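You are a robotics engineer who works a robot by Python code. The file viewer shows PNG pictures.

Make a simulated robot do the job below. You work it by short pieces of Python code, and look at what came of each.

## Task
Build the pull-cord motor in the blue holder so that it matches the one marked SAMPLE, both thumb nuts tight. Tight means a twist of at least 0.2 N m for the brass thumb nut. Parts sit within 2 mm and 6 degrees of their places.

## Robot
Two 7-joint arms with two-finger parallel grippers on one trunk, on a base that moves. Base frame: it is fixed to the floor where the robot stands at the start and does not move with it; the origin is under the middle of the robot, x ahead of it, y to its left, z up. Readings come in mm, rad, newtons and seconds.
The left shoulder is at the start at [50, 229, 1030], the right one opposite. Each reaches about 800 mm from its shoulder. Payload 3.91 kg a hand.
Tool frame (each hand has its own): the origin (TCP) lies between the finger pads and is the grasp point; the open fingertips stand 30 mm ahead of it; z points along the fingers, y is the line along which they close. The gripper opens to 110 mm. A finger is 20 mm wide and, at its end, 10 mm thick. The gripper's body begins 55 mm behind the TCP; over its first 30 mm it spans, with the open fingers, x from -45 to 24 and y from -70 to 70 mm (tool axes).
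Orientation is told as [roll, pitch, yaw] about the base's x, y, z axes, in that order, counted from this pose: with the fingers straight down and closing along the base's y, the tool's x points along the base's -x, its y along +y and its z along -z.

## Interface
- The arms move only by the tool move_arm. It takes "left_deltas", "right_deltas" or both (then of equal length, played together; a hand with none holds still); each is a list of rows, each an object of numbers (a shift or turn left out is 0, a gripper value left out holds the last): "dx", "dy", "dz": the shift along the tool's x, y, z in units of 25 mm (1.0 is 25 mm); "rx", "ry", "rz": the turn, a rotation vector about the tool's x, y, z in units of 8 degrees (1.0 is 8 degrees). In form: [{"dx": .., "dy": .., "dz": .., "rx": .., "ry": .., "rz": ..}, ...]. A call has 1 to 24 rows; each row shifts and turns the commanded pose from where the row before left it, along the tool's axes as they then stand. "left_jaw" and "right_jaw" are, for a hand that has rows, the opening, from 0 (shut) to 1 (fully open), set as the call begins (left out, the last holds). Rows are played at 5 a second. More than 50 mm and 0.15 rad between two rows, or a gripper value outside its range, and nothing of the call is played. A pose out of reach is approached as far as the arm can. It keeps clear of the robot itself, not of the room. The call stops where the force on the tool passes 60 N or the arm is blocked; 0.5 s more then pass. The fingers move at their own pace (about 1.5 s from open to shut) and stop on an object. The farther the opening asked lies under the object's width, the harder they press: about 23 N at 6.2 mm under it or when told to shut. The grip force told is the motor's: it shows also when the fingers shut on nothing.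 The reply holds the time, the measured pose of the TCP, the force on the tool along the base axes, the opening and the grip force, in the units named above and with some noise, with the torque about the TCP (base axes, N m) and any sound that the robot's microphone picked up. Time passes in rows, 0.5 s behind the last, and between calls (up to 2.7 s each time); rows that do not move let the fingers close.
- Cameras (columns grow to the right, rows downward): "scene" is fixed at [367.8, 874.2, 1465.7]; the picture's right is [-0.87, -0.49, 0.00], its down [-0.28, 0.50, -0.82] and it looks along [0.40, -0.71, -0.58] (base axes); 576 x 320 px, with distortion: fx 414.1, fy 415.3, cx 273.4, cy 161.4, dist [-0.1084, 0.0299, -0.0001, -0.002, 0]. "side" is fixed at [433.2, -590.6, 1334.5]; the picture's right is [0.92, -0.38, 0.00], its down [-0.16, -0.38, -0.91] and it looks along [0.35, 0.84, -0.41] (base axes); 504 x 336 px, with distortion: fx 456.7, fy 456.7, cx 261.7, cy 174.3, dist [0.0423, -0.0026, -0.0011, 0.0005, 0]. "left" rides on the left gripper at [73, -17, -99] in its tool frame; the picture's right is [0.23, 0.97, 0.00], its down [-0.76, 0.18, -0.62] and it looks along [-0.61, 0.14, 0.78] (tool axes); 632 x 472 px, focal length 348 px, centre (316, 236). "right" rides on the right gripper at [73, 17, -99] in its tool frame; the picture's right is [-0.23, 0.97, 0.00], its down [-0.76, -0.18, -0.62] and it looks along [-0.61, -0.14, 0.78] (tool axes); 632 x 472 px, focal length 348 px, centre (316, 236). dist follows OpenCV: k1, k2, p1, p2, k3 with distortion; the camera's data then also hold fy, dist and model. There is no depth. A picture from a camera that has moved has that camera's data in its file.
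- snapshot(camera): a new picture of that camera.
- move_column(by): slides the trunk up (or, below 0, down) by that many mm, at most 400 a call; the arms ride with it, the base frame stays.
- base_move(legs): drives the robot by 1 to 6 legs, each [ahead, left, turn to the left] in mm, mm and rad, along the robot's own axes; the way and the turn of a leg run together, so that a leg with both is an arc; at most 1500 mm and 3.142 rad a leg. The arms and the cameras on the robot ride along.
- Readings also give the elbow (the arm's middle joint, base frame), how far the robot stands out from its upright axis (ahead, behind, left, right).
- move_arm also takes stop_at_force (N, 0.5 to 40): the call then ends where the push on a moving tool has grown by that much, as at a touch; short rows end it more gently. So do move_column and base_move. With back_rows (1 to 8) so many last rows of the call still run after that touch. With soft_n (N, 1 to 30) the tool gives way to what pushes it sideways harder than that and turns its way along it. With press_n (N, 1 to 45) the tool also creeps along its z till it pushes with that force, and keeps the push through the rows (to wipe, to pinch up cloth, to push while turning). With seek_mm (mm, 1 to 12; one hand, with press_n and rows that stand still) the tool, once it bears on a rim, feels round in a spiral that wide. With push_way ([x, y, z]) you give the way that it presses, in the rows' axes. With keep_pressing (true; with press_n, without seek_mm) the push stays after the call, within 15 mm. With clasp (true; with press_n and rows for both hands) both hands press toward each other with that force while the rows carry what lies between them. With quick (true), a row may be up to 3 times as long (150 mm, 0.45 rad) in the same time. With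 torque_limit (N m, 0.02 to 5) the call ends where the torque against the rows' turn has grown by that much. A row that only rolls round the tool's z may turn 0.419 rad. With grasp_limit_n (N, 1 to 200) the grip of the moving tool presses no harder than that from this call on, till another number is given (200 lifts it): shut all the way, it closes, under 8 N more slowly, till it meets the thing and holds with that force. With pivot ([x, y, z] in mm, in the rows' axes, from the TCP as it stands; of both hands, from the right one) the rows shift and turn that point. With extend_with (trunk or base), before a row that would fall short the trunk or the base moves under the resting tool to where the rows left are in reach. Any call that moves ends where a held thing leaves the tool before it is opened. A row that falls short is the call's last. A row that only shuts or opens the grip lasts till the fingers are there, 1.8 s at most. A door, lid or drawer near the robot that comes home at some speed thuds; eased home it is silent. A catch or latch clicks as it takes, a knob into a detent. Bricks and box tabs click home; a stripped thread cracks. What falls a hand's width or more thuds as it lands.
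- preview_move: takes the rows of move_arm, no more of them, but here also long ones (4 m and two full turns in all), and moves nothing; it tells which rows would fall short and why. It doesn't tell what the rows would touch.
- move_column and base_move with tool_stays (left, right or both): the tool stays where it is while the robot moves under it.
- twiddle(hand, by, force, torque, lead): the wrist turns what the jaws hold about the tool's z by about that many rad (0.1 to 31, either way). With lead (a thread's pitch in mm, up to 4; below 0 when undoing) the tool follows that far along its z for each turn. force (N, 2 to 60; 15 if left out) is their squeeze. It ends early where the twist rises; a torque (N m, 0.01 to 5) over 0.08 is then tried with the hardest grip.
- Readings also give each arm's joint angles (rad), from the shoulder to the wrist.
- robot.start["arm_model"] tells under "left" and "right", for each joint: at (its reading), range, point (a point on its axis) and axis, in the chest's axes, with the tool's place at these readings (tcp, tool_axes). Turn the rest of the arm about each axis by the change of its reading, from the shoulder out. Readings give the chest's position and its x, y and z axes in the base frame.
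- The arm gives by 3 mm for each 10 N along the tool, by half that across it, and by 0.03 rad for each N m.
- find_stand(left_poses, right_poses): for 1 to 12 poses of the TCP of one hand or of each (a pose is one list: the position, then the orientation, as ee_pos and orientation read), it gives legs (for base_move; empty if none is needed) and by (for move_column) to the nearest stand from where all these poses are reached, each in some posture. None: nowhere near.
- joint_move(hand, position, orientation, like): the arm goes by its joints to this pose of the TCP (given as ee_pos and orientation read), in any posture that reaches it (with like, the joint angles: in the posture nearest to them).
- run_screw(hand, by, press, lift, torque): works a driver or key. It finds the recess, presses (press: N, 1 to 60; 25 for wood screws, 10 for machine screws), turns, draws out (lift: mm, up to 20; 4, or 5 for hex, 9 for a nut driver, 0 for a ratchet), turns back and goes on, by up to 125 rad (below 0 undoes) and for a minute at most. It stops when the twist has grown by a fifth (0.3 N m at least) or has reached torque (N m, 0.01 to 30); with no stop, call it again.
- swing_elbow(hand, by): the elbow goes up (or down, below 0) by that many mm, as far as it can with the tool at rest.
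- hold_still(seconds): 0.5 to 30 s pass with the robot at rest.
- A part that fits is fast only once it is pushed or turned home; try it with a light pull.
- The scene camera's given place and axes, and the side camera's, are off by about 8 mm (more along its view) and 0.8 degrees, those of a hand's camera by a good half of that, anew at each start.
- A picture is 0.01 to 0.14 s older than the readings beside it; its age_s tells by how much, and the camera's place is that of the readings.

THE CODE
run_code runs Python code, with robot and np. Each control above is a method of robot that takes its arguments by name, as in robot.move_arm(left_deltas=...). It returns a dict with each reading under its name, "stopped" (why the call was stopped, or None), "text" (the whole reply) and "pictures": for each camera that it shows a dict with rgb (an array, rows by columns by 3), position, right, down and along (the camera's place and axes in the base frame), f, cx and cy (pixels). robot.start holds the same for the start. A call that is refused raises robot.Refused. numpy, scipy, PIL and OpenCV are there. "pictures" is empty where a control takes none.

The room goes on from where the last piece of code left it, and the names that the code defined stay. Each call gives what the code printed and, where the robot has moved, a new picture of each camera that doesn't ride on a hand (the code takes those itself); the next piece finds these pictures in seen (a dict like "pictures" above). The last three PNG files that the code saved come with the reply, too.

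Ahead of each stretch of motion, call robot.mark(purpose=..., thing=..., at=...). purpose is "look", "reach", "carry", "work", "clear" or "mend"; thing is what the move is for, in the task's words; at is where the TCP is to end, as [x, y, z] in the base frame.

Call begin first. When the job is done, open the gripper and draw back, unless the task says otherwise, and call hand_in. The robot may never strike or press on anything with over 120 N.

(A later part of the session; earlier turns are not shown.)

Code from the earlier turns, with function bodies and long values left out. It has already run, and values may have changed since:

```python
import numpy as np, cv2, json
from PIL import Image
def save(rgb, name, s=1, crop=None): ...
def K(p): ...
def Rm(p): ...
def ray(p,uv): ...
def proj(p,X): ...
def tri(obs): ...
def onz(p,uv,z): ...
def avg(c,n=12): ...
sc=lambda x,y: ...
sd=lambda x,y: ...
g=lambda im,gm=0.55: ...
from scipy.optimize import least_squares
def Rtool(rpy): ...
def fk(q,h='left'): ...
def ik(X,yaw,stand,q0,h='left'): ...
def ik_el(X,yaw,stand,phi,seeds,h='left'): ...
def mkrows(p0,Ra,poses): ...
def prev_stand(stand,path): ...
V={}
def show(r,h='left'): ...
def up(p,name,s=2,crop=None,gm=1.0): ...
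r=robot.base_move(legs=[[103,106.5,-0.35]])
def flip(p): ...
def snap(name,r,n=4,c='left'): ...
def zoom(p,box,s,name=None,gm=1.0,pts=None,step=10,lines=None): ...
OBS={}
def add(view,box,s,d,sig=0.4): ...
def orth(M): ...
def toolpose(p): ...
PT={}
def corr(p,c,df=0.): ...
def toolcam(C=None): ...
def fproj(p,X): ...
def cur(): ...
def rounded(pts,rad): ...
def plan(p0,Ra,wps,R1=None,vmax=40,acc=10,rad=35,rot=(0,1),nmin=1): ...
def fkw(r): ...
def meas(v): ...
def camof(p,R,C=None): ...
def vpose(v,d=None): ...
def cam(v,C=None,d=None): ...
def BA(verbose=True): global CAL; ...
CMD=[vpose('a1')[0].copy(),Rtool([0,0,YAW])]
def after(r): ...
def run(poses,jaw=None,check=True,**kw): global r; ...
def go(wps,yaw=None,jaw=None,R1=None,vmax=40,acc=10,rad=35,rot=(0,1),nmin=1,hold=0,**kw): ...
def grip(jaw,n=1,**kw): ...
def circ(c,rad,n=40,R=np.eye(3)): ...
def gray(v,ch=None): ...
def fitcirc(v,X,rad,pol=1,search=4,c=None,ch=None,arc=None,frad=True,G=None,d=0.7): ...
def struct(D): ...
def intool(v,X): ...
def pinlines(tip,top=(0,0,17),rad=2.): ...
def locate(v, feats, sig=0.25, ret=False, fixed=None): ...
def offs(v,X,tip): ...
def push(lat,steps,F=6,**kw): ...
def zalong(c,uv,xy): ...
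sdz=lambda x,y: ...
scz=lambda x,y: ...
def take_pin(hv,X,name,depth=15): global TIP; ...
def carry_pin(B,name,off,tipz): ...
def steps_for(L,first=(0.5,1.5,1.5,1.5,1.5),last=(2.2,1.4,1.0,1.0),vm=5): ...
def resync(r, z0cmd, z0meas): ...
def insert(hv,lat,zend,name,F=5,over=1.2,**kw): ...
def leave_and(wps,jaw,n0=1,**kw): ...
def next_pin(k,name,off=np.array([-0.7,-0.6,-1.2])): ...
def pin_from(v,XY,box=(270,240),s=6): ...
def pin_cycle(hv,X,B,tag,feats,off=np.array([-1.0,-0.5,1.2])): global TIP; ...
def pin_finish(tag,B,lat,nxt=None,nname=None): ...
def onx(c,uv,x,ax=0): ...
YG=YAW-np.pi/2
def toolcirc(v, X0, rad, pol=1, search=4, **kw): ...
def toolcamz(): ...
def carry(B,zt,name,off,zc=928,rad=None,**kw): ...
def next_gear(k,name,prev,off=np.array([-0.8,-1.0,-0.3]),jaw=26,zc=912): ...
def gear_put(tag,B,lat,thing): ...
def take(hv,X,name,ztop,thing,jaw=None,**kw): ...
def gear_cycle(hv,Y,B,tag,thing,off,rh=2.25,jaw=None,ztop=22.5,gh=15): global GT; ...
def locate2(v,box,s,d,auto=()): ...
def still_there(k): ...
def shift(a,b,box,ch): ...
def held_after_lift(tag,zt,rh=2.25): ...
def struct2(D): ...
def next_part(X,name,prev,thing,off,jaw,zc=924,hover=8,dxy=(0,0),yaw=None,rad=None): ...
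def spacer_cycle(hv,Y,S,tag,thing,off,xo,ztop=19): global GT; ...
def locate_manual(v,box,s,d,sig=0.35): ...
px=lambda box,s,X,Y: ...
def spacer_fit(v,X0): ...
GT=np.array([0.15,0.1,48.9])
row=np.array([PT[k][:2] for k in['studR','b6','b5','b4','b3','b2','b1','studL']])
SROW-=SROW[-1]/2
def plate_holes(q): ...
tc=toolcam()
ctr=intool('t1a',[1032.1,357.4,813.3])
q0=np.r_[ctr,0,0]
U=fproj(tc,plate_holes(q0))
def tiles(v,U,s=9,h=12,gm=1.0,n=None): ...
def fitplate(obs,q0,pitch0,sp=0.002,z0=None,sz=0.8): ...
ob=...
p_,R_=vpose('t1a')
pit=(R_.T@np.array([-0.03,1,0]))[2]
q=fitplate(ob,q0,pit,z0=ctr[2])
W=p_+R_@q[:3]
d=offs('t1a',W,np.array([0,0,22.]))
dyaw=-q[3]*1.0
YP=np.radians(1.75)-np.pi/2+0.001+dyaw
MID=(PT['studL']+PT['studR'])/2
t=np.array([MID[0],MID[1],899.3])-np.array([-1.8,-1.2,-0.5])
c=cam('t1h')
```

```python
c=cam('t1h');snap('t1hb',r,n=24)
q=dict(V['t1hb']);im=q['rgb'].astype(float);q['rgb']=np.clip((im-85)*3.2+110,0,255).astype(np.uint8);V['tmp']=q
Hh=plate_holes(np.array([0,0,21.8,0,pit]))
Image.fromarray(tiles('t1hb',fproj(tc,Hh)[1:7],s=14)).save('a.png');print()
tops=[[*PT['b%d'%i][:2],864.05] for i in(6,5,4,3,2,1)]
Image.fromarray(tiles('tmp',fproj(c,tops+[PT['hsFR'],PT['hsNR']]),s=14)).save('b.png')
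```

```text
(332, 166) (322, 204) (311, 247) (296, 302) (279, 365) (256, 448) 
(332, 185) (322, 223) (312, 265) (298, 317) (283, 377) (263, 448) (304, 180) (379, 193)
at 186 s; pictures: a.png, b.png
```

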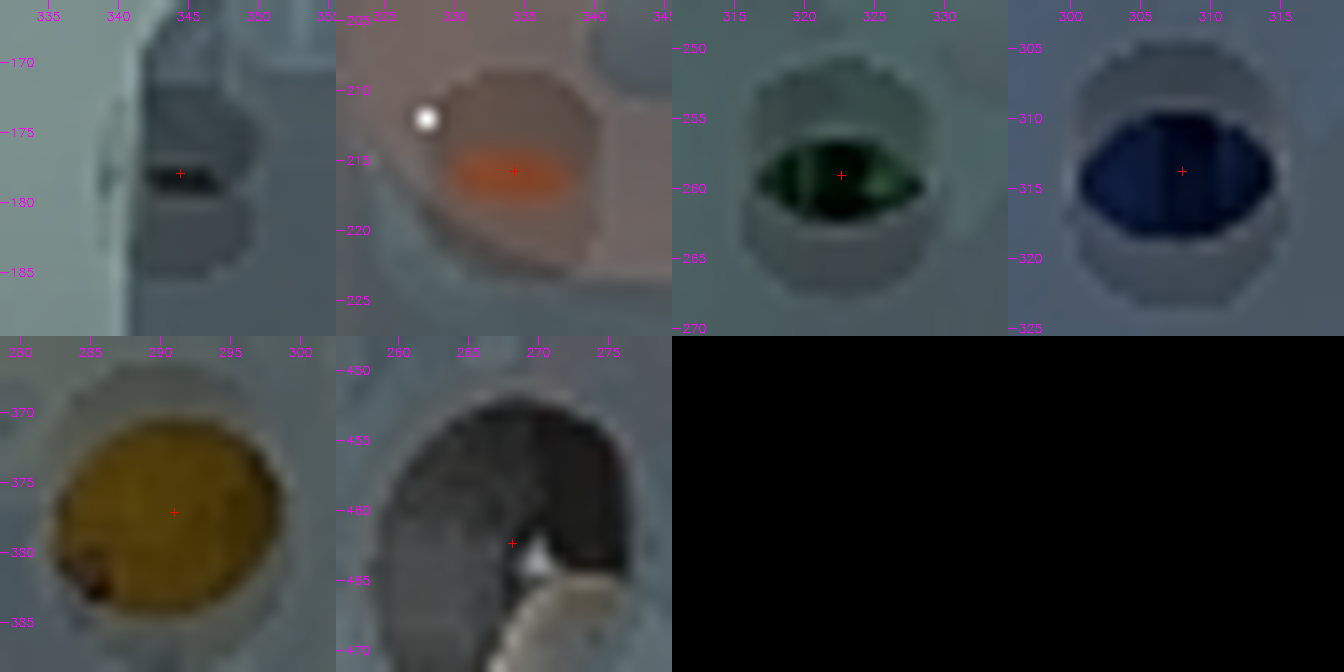

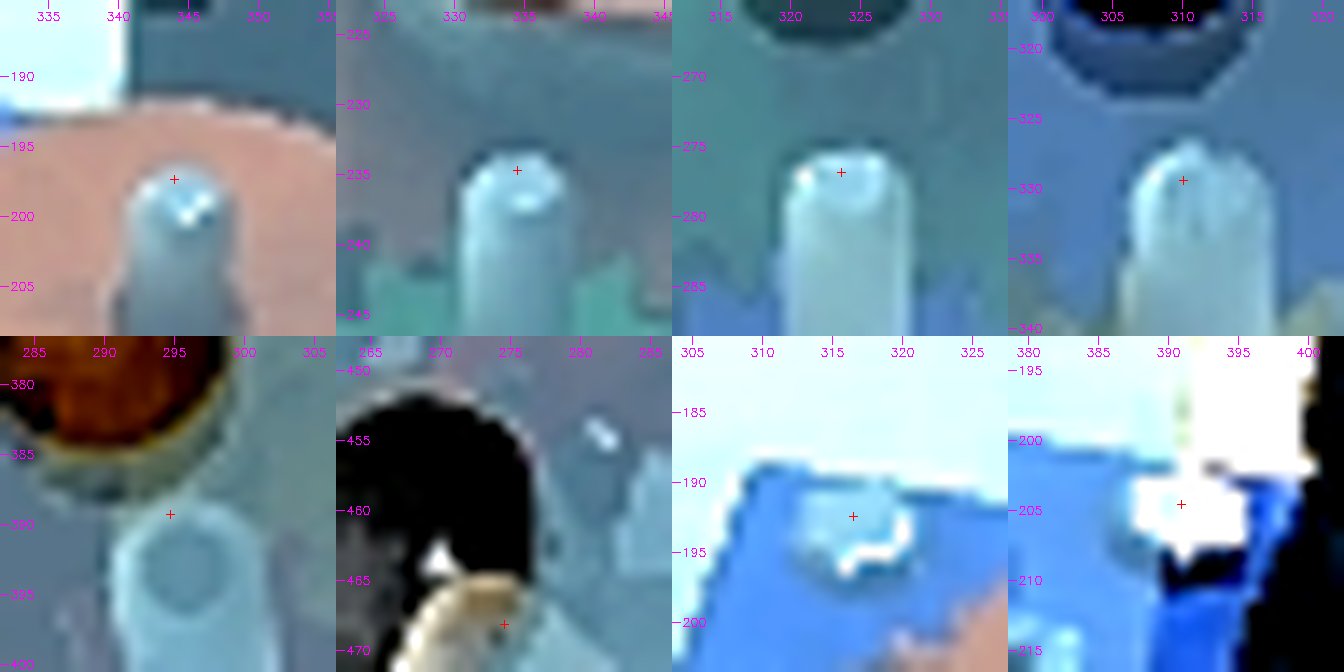

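```python
ob={1:px((332,166),14,180,181),2:px((322,204),14,175,176),3:px((311,247),14,167,181),4:px((296,302),14,169,177),5:px((279,365),14,167,182)}
q=fitplate(ob,np.array([0,0,21.8,0,pit]),pit,sp=0.004,z0=21.7,sz=0.6)
tp={6:px((332,185),14,180,188),5:px((322,223),14,182,177),4:px((312,265),14,177,178),3:px((298,317),14,195,181),2:px((283,377),14,186,234),1:px((263,448),14,156,304)}
OBS[('t1h','ax6')]=(*tp[6],0.35)
add('t1h',(304,180),14,dict(hsFR=(855-672,520-336)),0.5);
locate_manual('t1h',(379,193),14,dict(hsNR=(1187-1008,510-336)))
p_,R_=vpose('t1h');Hw=p_+plate_holes(q)@R_.T
for i in range(6,0,-1):
    T=onz(cam('t1h'),tp[i],864.05);print(i,'tip-hole',(T-Hw[7-i]),'tip-boss',(T-PT['b%d'%i])[:2])
print('studs',PT['studR']-Hw[0],PT['studL']-Hw[7])
```

```text
plate [ 0.15  0.06 21.91] yaw,pitch mrad [ 1.53 -5.22] sd [0.16 0.07 0.31] [1.63 3.26] res [-0.03 -0.11  0.08  0.09 -0.05 -0.01  0.01 -0.03 -0.01  0.02]
t1h corr [ 0.29 -0.23 -0.06 -0.23  0.03  0.03] {'ax6': 0.12, 'hsFR': 0.16, 'hsNR': 0.18}
6 tip-hole [ -0.9    0.3  -13.24] tip-boss [-0.03  0.23]
5 tip-hole [ -0.76   0.17 -13.23] tip-boss [0.17 0.1 ]
4 tip-hole [ -0.96   0.01 -13.22] tip-boss [-0.03 -0.06]
3 tip-hole [ -1.22  -0.25 -13.22] tip-boss [-0.28 -0.32]
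2 tip-hole [ -1.48   1.02 -13.21] tip-boss [-0.5   0.95]
1 tip-hole [ -0.6    0.19 -13.21] tip-boss [0.44 0.12]
studs [-0.84  0.08 -6.04] [-1.01  0.07 -6.  ]
at 186 s; pictures: none, as the robot has not moved
```

```python
robot.mark(purpose='work',thing='clear top plate onto the studs and axles',at=[MID[0],MID[1],884])
z0=vpose('t1h')[0][2];zc=CMD[0][2]
push([-0.95,0.1],[0.3,1.2,1.3,1.3,1.3,1.5,1.5,1.5,1.3,1.3,1.2,1.2,1.0,1.0],F=7);resync(r,zc,z0);snap('t1i',r,n=12)
print('travel',z0-vpose('t1i')[0][2])
zoom(V['t1i'],(240,150,400,472),4,'a.png',gm=0.8);
```

```text
t 189.0 stop None | pos [688.35 156.13 881.92] rpy [    4.07    -4.93 -1537.91] m-cmd [-1.01 -0.99 -0.98] | F [0.3, 0.5, 0.4] M [0.0, 0.01, -0.01] gap 47.5 gf 22.9
travel 17.264502542432183
at 189 s; pictures: scene, side, a.png
```

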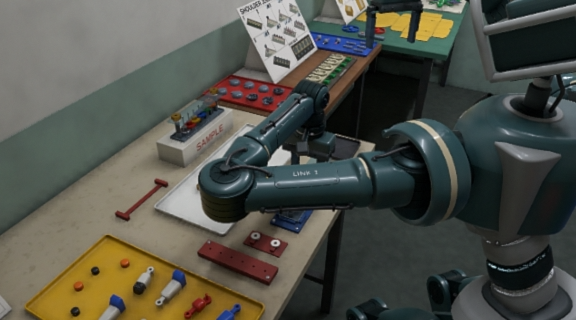

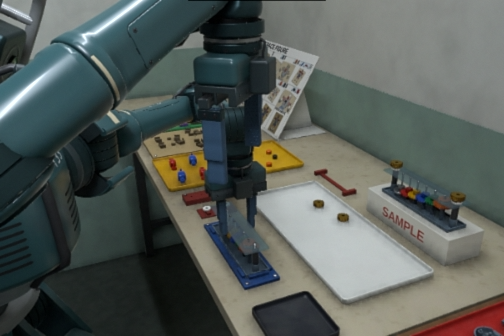

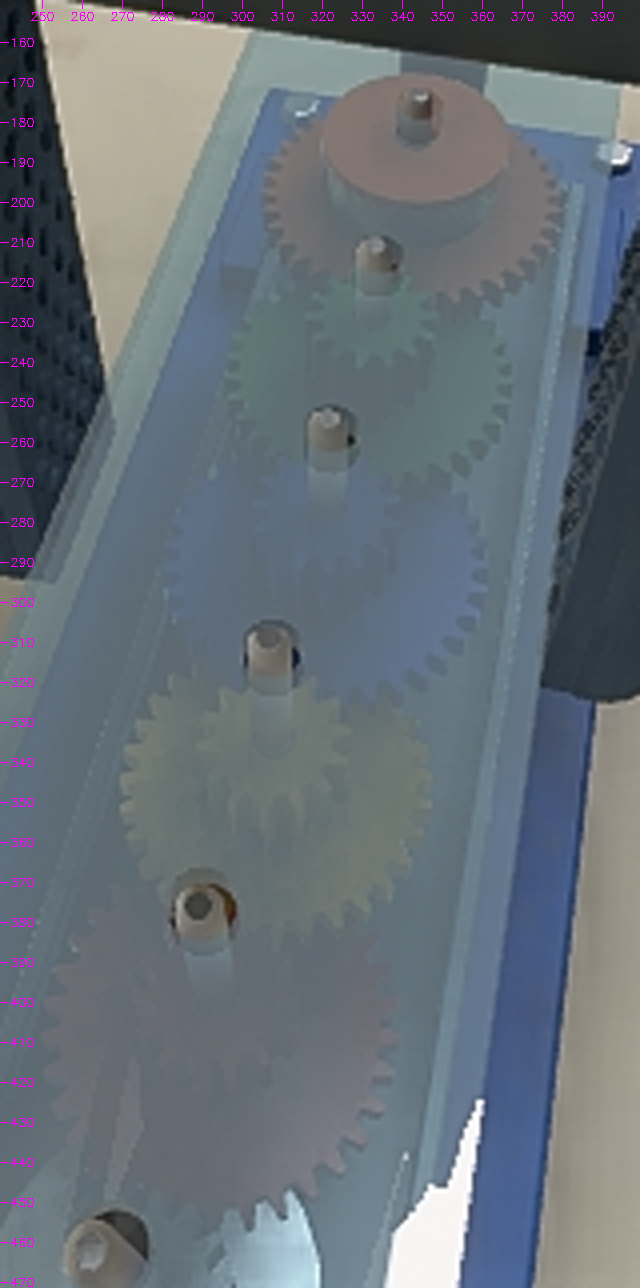

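```python
z0=vpose('t1i')[0][2];zc=CMD[0][2]
push([0,0],[0.8,0.8,0.8,0.7,0.7],F=4);resync(r,zc,z0);snap('t1j',r,n=12)
print('travel',z0-vpose('t1j')[0][2])
Image.fromarray(np.hstack([zoom(V[v],(275,240,345,400),8,gm=0.8) for v in('t1i','t1j')])).save('a.png')
```

```text
t 190.3 stop stopped in row 4 (left hand): the force on the tool changed by as much as was asked; the commanded pose now lies on the row's line, as far along as the tool got | pos [688.33 156.13 881.92] rpy [    4.28    -4.91 -1537.85] m-cmd [-1.04 -0.99  2.82] | F [0.9, 0.0, 1.1] M [-0.02, 0.05, 0.01] gap 47.5 gf 23.2
   >> stopped in row 4 (left hand): the force on the tool changed by as much as was asked; the commanded pose now lies on the row's line, as far along as the tool got
travel -0.0022836022192223027
at 190 s; pictures: scene, side, a.png
```

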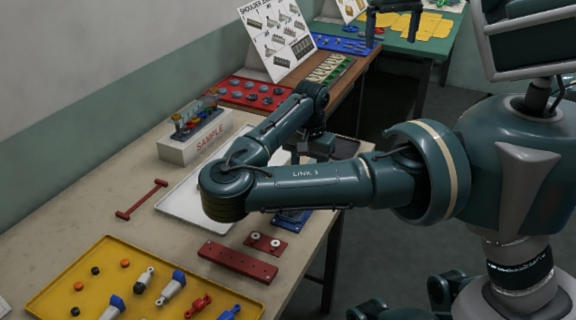

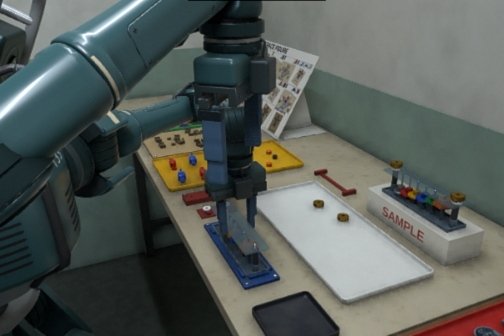

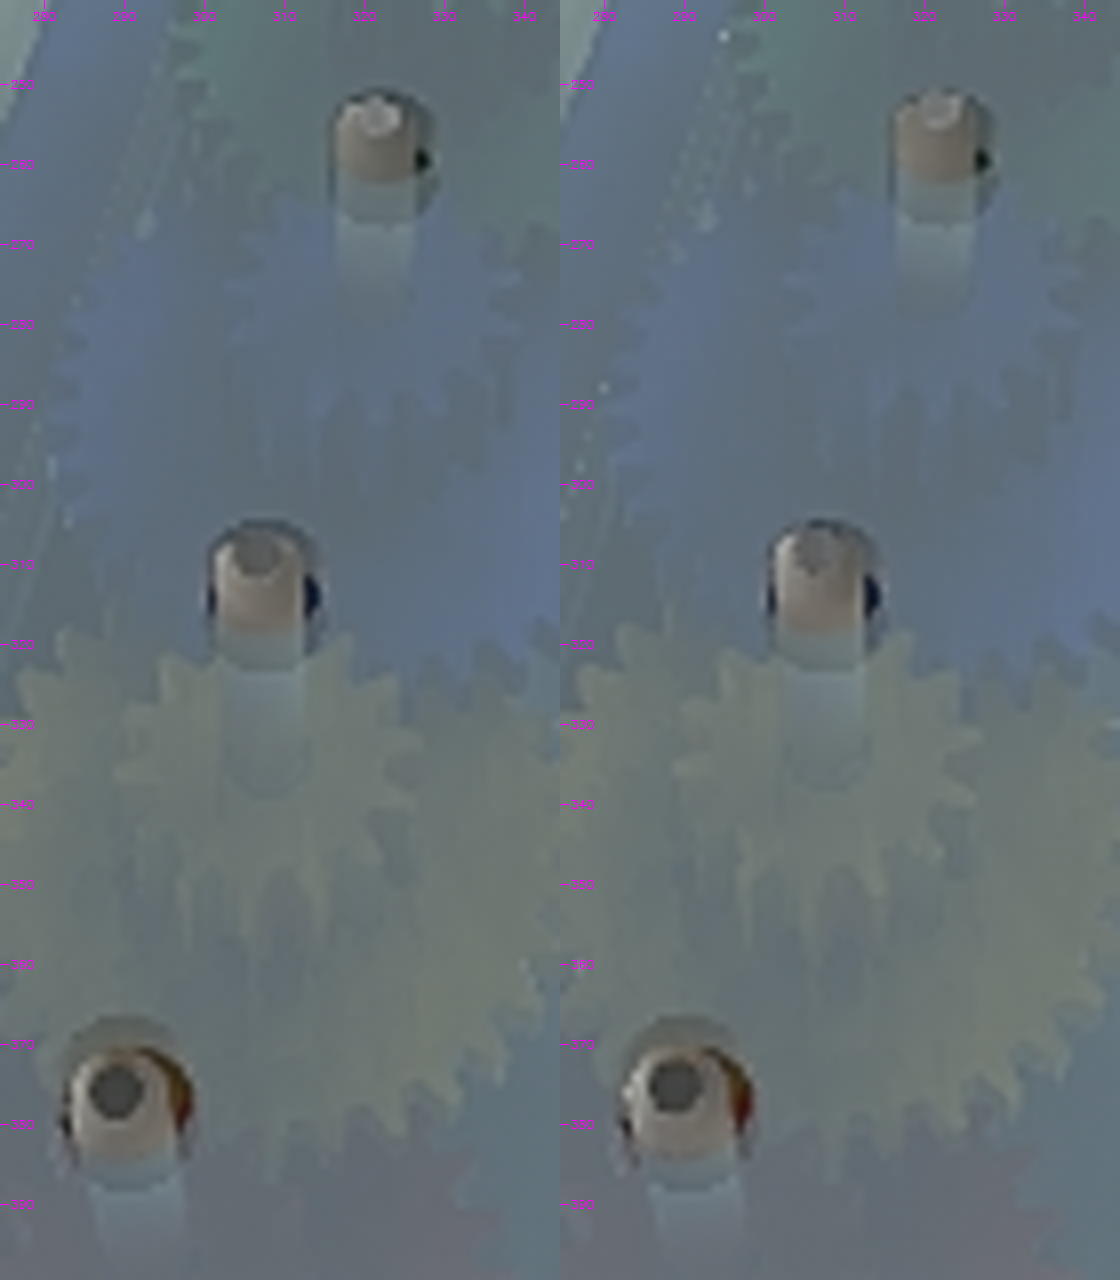

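```python
for v,k in(('a1','w1'),('a1','w2'),('a2','w2'),('a3','w2')):
    u,rr,s=fitcirc(v,PT[k],9,-1,search=1,ch=[0,.5,.5],arc=[(-80,80)]);print(v,k,rr)
c=cam('a1');X=PT['w2'];n=c['position']-X;n[2]=0;n/=np.linalg.norm(n)
print(PT['w1'],PT['w2'],'washer bottom',zalong(c,px((400,235),5,300,627),X+9*n))
Image.fromarray(np.hstack([zoom(V[v],(u[0]-30,u[1]-30,u[0]+30,u[1]+30),11,lines=[fproj(cam(v),circ(X,9)),fproj(cam(v),circ(X-[0,0,3],9))]) for v in('a1','p6h') for u in [np.round(fproj(cam(v),X)[0])]])).save('b.png')
X=PT['w1'].copy()
c=CMD[0].copy()
robot.mark(purpose='clear',thing='clear top plate, seated',at=[float(c[0]),float(c[1]),915]);grip(58);snap('w1r',r)
robot.mark(purpose='reach',thing='first white washer',at=[X[0],X[1],X[2]+26])
t=X+[0,0,30+8]-np.array([-1.5,-1.2,-0.7])
poses=plan(CMD[0],CMD[1],[[c[0],c[1],922],[t[0],t[1],922],t],Rtool([0,0,YG]),vmax=40,acc=10,rad=[22,50])
print([p[0].round() for p in poses])
```

```text
a1 w1 9.630806836255042
a1 w2 9.380079211738842
a2 w2 9.694354670355327
a3 w2 9.458333090191614
[721.81 337.2  813.83] [673.79 335.68 813.82] washer bottom 811.976122345864
t 190.8 stop None | pos [688.32 156.14 881.87] rpy [    4.21    -4.85 -1537.85] m-cmd [-1.04 -0.98 -1.04] | F [0.3, 0.1, 0.4] M [0.04, -0.01, 0.0] gap 58.4 gf 0.0
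[array([689., 157., 888.]), array([689., 157., 903.]), array([692., 170., 921.]), array([698., 203., 922.]), array([705., 239., 922.]), array([712., 276., 922.]), array([718., 312., 919.]), array([723., 334., 896.]), array([723., 338., 873.]), array([723., 338., 858.]), array([723., 338., 853.])]
at 191 s; pictures: scene, side, b.png
```

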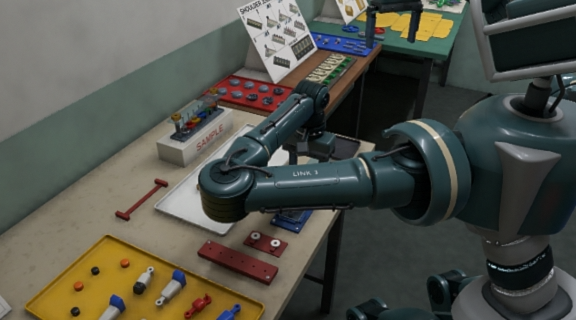

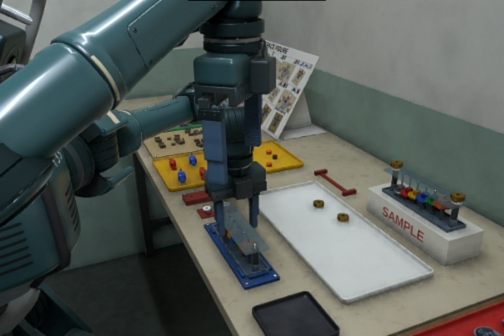

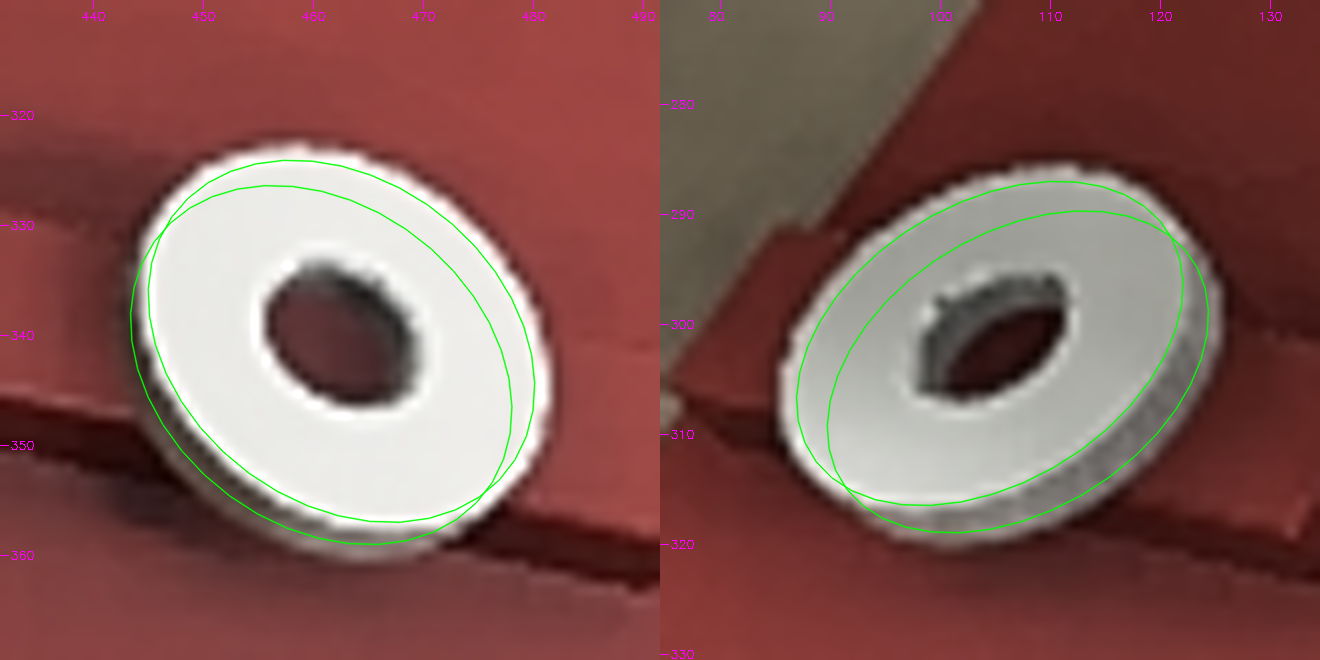

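```python
run(poses+[poses[-1]]);snap('w1a',r)
c=cam('w1a')
def washer_fit(v,X0,c=None):
    u,rr,s=fitcirc(v,np.array(X0,float),3.45,1,search=5,ch=[0,.5,.5],c=c);u2,rr2,s2=fitcirc(v,np.array(X0,float),9.55,-1,search=5,ch=[0,.5,.5],c=c,arc=[(100,440)] ,frad=False)
    return u,round(rr,2),round(s,1),u2-u
for k in('w1','w2'): print(k,washer_fit('w1a',PT[k]))
locate('w1a',[('w1',3.45,1),('w2',3.45,1)]);print(intool('w1a',PT['w1']))
zoom(V['w1a'],(200,200,520,400),4,'a.png',lines=[fproj(cam('w1a'),circ(PT[k],9.5)) for k in('w1','w2')]);
```

```text
t 193.5 stop None | pos [721.89 337.2  851.27] rpy [    2.59    -5.11 -1537.2 ] m-cmd [-1.42 -1.2  -1.25] | F [-0.1, -0.2, -1.5] M [0.0, 0.02, -0.01] gap 58.4 gf 0.0
w1 (array([317.85, 295.23]), np.float64(3.71), np.float64(6.3), array([-0.09,  0.25]))
w2 (array([432.35, 319.1 ]), np.float64(3.74), np.float64(7.4), array([0.29, 0.05]))
w1a corr [-0.06  0.06 -0.42  0.    0.03  0.09] res {'w1': (0.06, 5.9), 'w2': (0.04, 6.6)}
[ 0.13 -0.12 37.02]
at 194 s; pictures: scene, side, a.png
```

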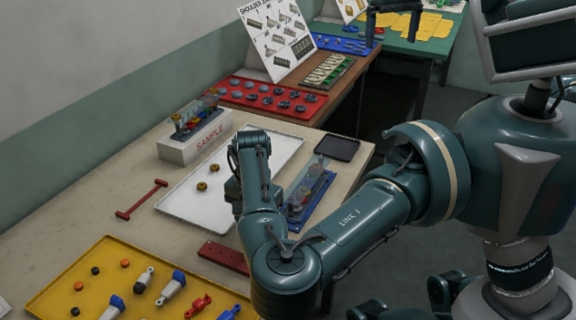

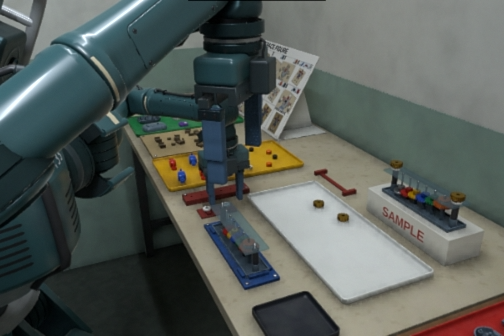

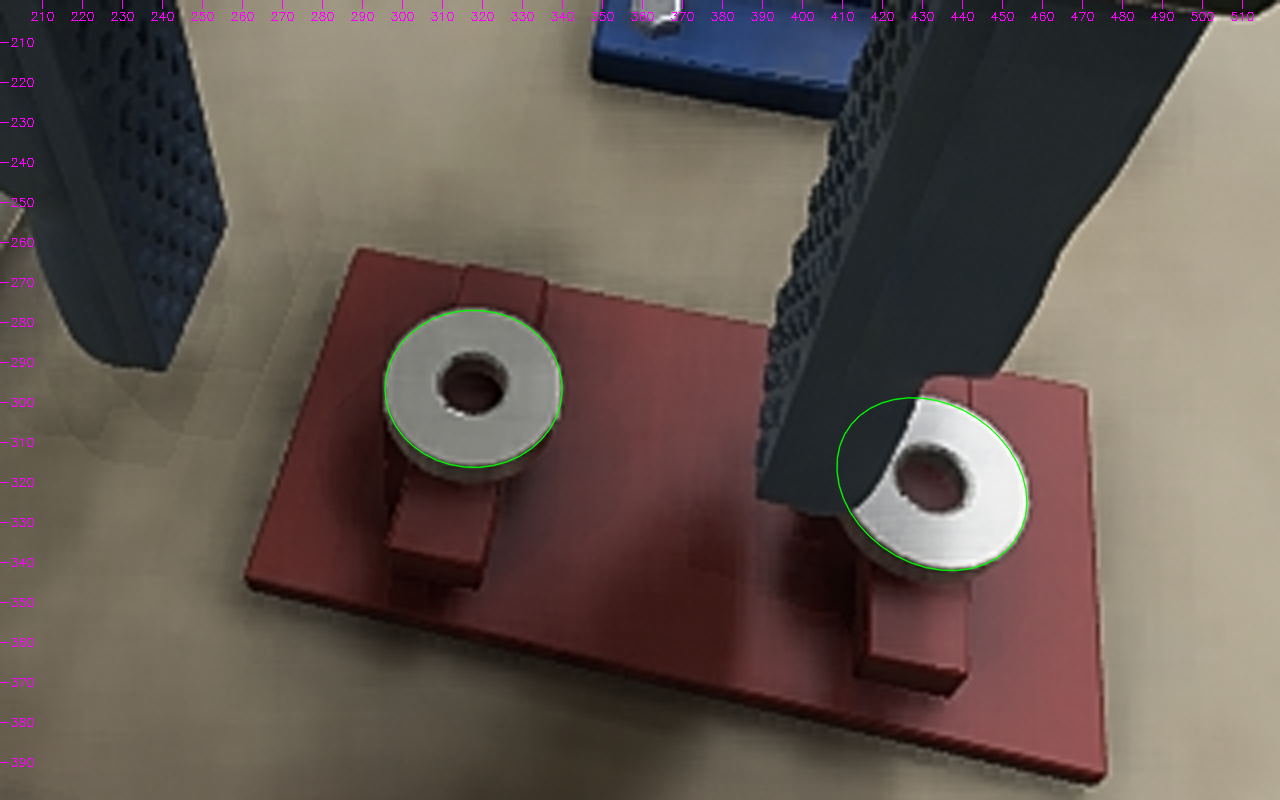

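```python
def washer_cycle(hv,k,S,tag,off):
    global GT
    d=offs(hv,PT[k],np.array([0,0,25.5]));go([CMD[0]+d],acc=3,jaw=27);snap(tag+'g0',r)
    zt=(intool(tag+'g0',PT[k])[2]+25.5)/2
    grip(0);snap(tag+'g',r)
    print('zt',zt,'before',onz(tc,washer_fit(tag+'g0',[0,0,zt],tc)[0],zt),'after',onz(tc,washer_fit(tag+'g',[0,0,zt],tc)[0],zt))
    assert 15<r['left_finger_gap']<20
    robot.mark(purpose='carry',thing='white washer onto its stud',at=[PT[S][0],PT[S][1],893])
    carry(PT[S],871.3+30+3.5,tag+'h',off,zc=925,rad=[50,16])
    u=washer_fit(tag+'h',[0,0,zt],tc);print('held',u,onz(tc,u[0],zt))
    Image.fromarray(np.hstack([zoom(V[tag+v],(285,250,350,320),7,gm=0.8) for v in('g0','g','h')])).save('b.png')
    c=cam(tag+'h')
    zoom(V[tag+'h'],(200,230,420,450),5,'a.png',gm=0.7,pts=fproj(c,[PT[k] for k in PT if k[:2] in('hs','st') or k in('ax6','rimNL')]+[[*PT[S][:2],863]]))
    return zt
zt=washer_cycle('w1a','w1','studR','w1',np.array([-1.9,-1.0,0.0]))
```

```text
t 194.5 stop None | pos [721.94 337.73 840.27] rpy [    3.87    -4.81 -1539.02] m-cmd [-1.28 -0.74 -0.73] | F [0.3, -1.2, -0.3] M [-0.04, 0.0, 0.0] gap 27.3 gf 0.2
t 195.1 stop None | pos [721.9  337.68 840.27] rpy [    3.91    -4.81 -1538.98] m-cmd [-1.32 -0.79 -0.73] | F [0.6, -0.1, -0.4] M [-0.01, -0.02, 0.01] gap 17.8 gf 23.4
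zt 25.97504273383529 before [ 0.32 -0.44 25.98] after [-0.29  0.23 25.98]
t 198.0 stop None | pos [690.97  66.21 904.03] rpy [    3.98    -3.23 -1538.08] m-cmd [-2.27 -2.42 -0.77] | F [-0.3, 0.0, 1.0] M [0.04, -0.05, 0.01] gap 17.4 gf 22.7
held (array([318.06, 279.92]), np.float64(3.19), np.float64(2.7), array([-0.04,  0.25])) [-1.09  0.14 25.98]
at 198 s; pictures: scene, side, b.png, a.png
```

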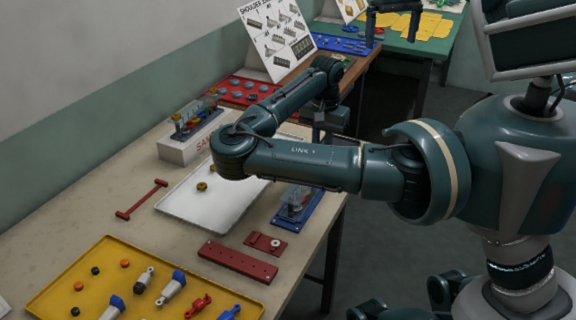

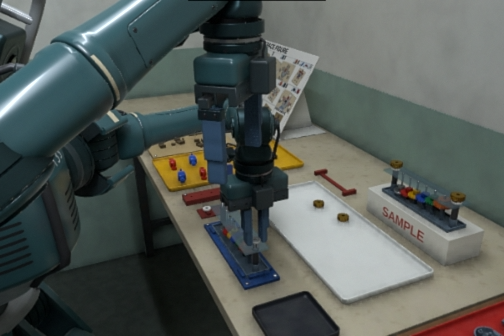

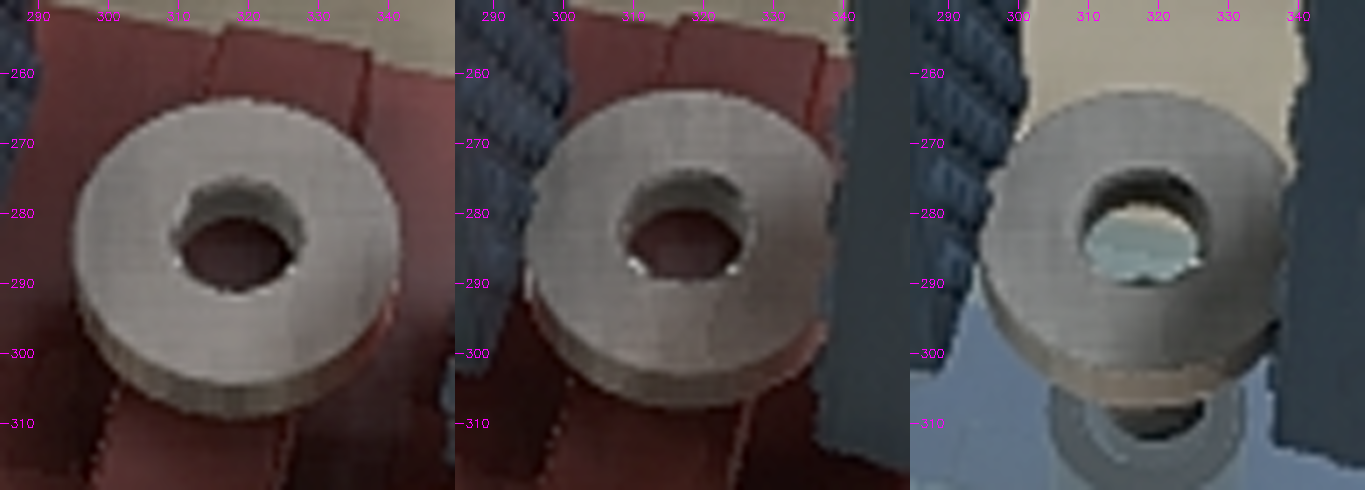

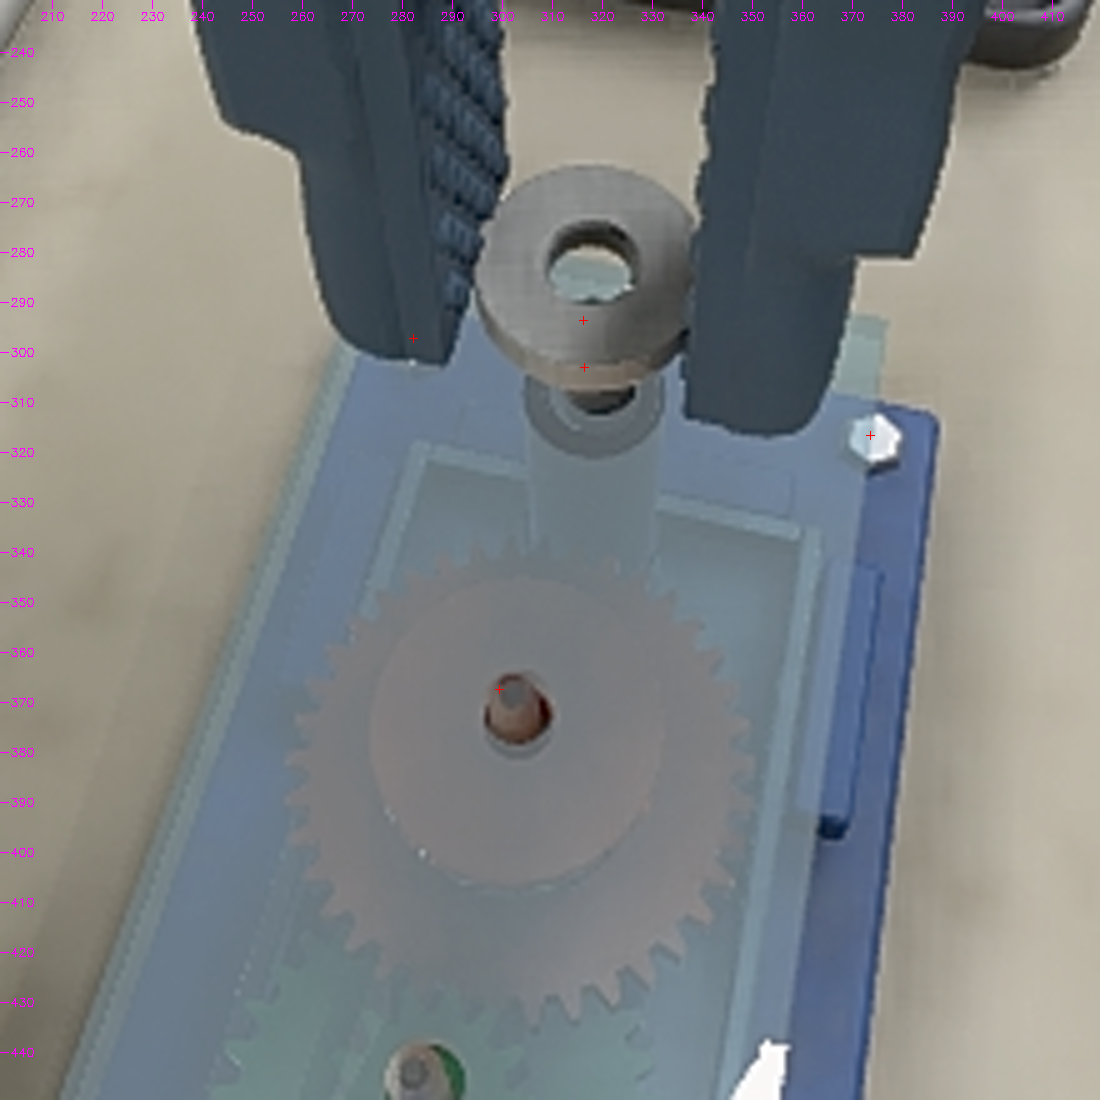

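```python
PT['ax5c']=np.array([*(PT['b5'][:2]+[0.17,0.1]),864.05])
locate_manual('w1h',(200,230),5,dict(hsNR=(874,436),ax6=(514,692),ax5c=(415,1073)))
GT=np.array([0.3,0.1,28.0]);d=offs('w1h',PT['studR'],GT);print(d)
c=cam('w1h');print('stud far edge pred',fproj(c,PT['studR']+[0,-2,0]),'spacer near edge pred',fproj(c,[PT['studR'][0],PT['studR'][1]+6.3,859.3]))
assert np.abs(d[:2]).max()<2.5
robot.mark(purpose='work',thing='white washer onto the right stud',at=[691.3,67.3,893])
insert('w1h',[d[0],d[1]],863.0+29.8,'w1i',F=4,first=(0.4,1.3,1.4,1.4,1.4),over=0.8)
print('z',vpose('w1i')[0][2])
zoom(V['w1i'],(250,230,390,370),7,'a.png',gm=0.7);
```

```text
w1h corr [ 0.95  0.46  1.07  0.17  0.45 -0.74] {'hsNR': 0.58, 'ax6': 0.25, 'ax5c': 0.13}
[-0.77  0.74 -5.85]
stud far edge pred [[319.89 290.42]] spacer near edge pred [[314.96 320.39]]
t 200.2 stop None | pos [689.86  68.52 892.63] rpy [    3.7     -4.98 -1538.46] m-cmd [-2.61 -0.83  0.94] | F [1.3, 0.5, 2.9] M [0.03, 0.04, 0.0] gap 17.4 gf 24.0
z 892.6341779526406
at 200 s; pictures: scene, side, a.png
```

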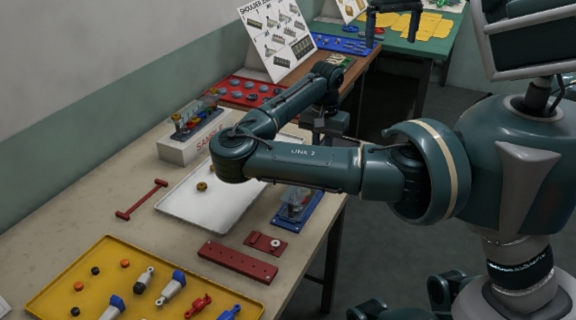

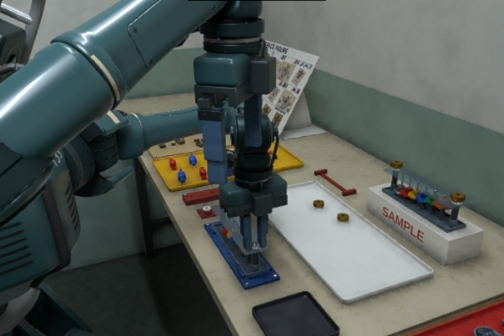

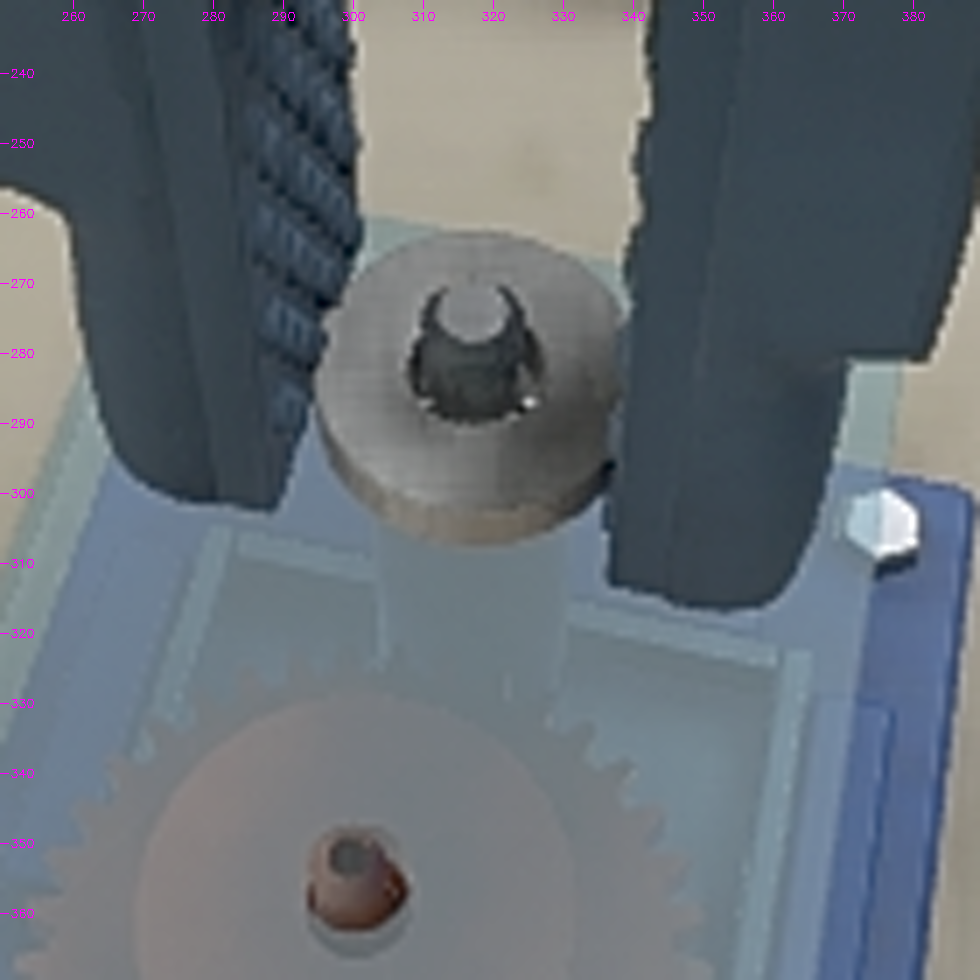

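```python
c=CMD[0].copy()
robot.mark(purpose='clear',thing='white washer, seated',at=[float(c[0]),float(c[1]),915])
run([(CMD[0]+[0,0,1.0],CMD[1])],jaw=28,check=False);snap('w2r',r)
X=PT['w2'].copy();robot.mark(purpose='reach',thing='second white washer',at=[X[0],X[1],X[2]+26])
c=CMD[0].copy();t=X+[0,0,30+7]-np.array([-1.4,-1.1,-1.2])
go([[c[0],c[1],922],[t[0],t[1],922],t],rad=[15,50],vmax=45,acc=10,hold=1);snap('w2a',r)
print(r['left_joint angles'])
locate('w2a',[('w2',3.6,1)]);print(intool('w2a',PT['w2']))
Image.fromarray(np.hstack([zoom(V['w2r'],(270,240,370,340),7,gm=0.8),zoom(V['w2a'],(270,240,370,340),7,lines=[fproj(cam('w2a'),circ(PT['w2'],9.5))])])).save('a.png')
```

```text
t 200.9 stop None | pos [689.76  68.54 892.62] rpy [    3.61    -4.81 -1538.38] m-cmd [-2.71 -0.82 -0.07] | F [0.3, -0.5, 3.8] M [0.01, -0.03, 0.01] gap 28.0 gf 0.2
t 203.7 stop None | pos [674.2  335.49 850.32] rpy [    3.13    -3.67 -1539.2 ] m-cmd [-0.99 -1.29 -1.69] | F [0.0, -0.3, -0.1] M [-0.01, 0.0, -0.01] gap 28.3 gf 0.1
[1.51, 2.178, -1.494, 2.477, 1.613, -1.555, -0.541]
w2a corr [-0.53  0.09 -0.12  0.01  0.03  0.  ] res {'w2': (0.02, 6.4)}
[ 0.24  0.01 36.39]
at 204 s; pictures: scene, side, a.png
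```

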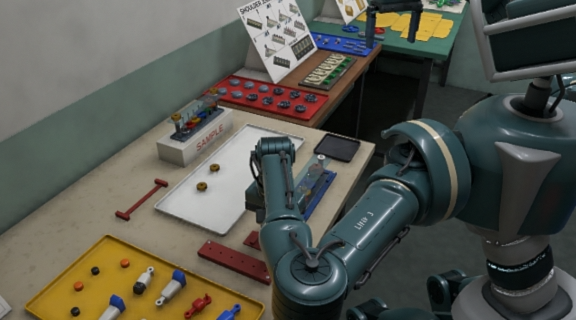

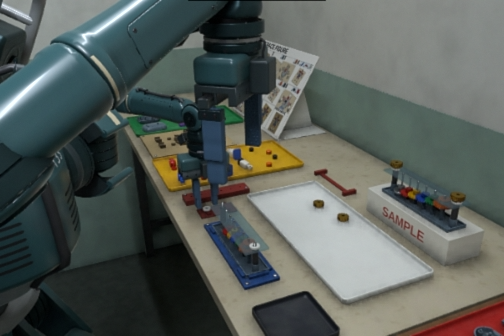

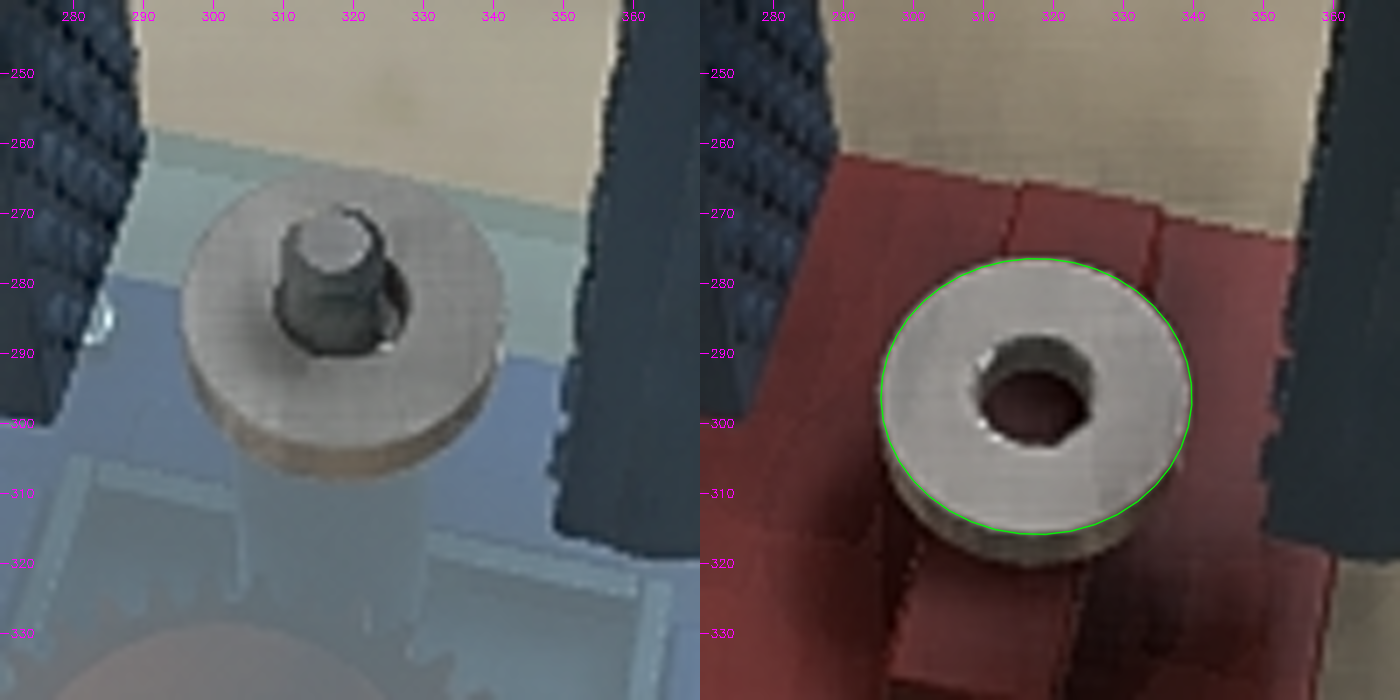

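```python
zt=washer_cycle('w2a','w2','studL','w2',np.array([-1.3,-1.1,-0.8]))
```

```text
t 204.9 stop None | pos [673.28 335.1  838.76] rpy [    4.5     -3.16 -1537.69] m-cmd [-1.95 -1.88 -2.37] | F [0.4, 0.2, -0.2] M [-0.02, 0.01, -0.02] gap 26.5 gf 0.1
t 205.5 stop None | pos [673.22 335.1  838.81] rpy [    4.5     -3.16 -1537.7 ] m-cmd [-2.01 -1.88 -2.32] | F [0.5, -0.1, 1.1] M [0.01, -0.04, -0.02] gap 17.7 gf 22.8
zt 25.21958543481712 before [ 0.02 -0.56 25.22] after [-0.4   0.18 25.22]
t 207.8 stop None | pos [685.52 243.21 904.52] rpy [    4.47    -4.08 -1537.79] m-cmd [-1.48 -1.91 -1.08] | F [0.6, 0.0, 0.6] M [-0.05, -0.01, 0.02] gap 17.7 gf 23.0
held (array([318.25, 278.99]), np.float64(3.23), np.float64(2.3), array([-0.19,  0.13])) [-1.09  0.07 25.22]
at 208 s; pictures: scene, side, b.png, a.png
```

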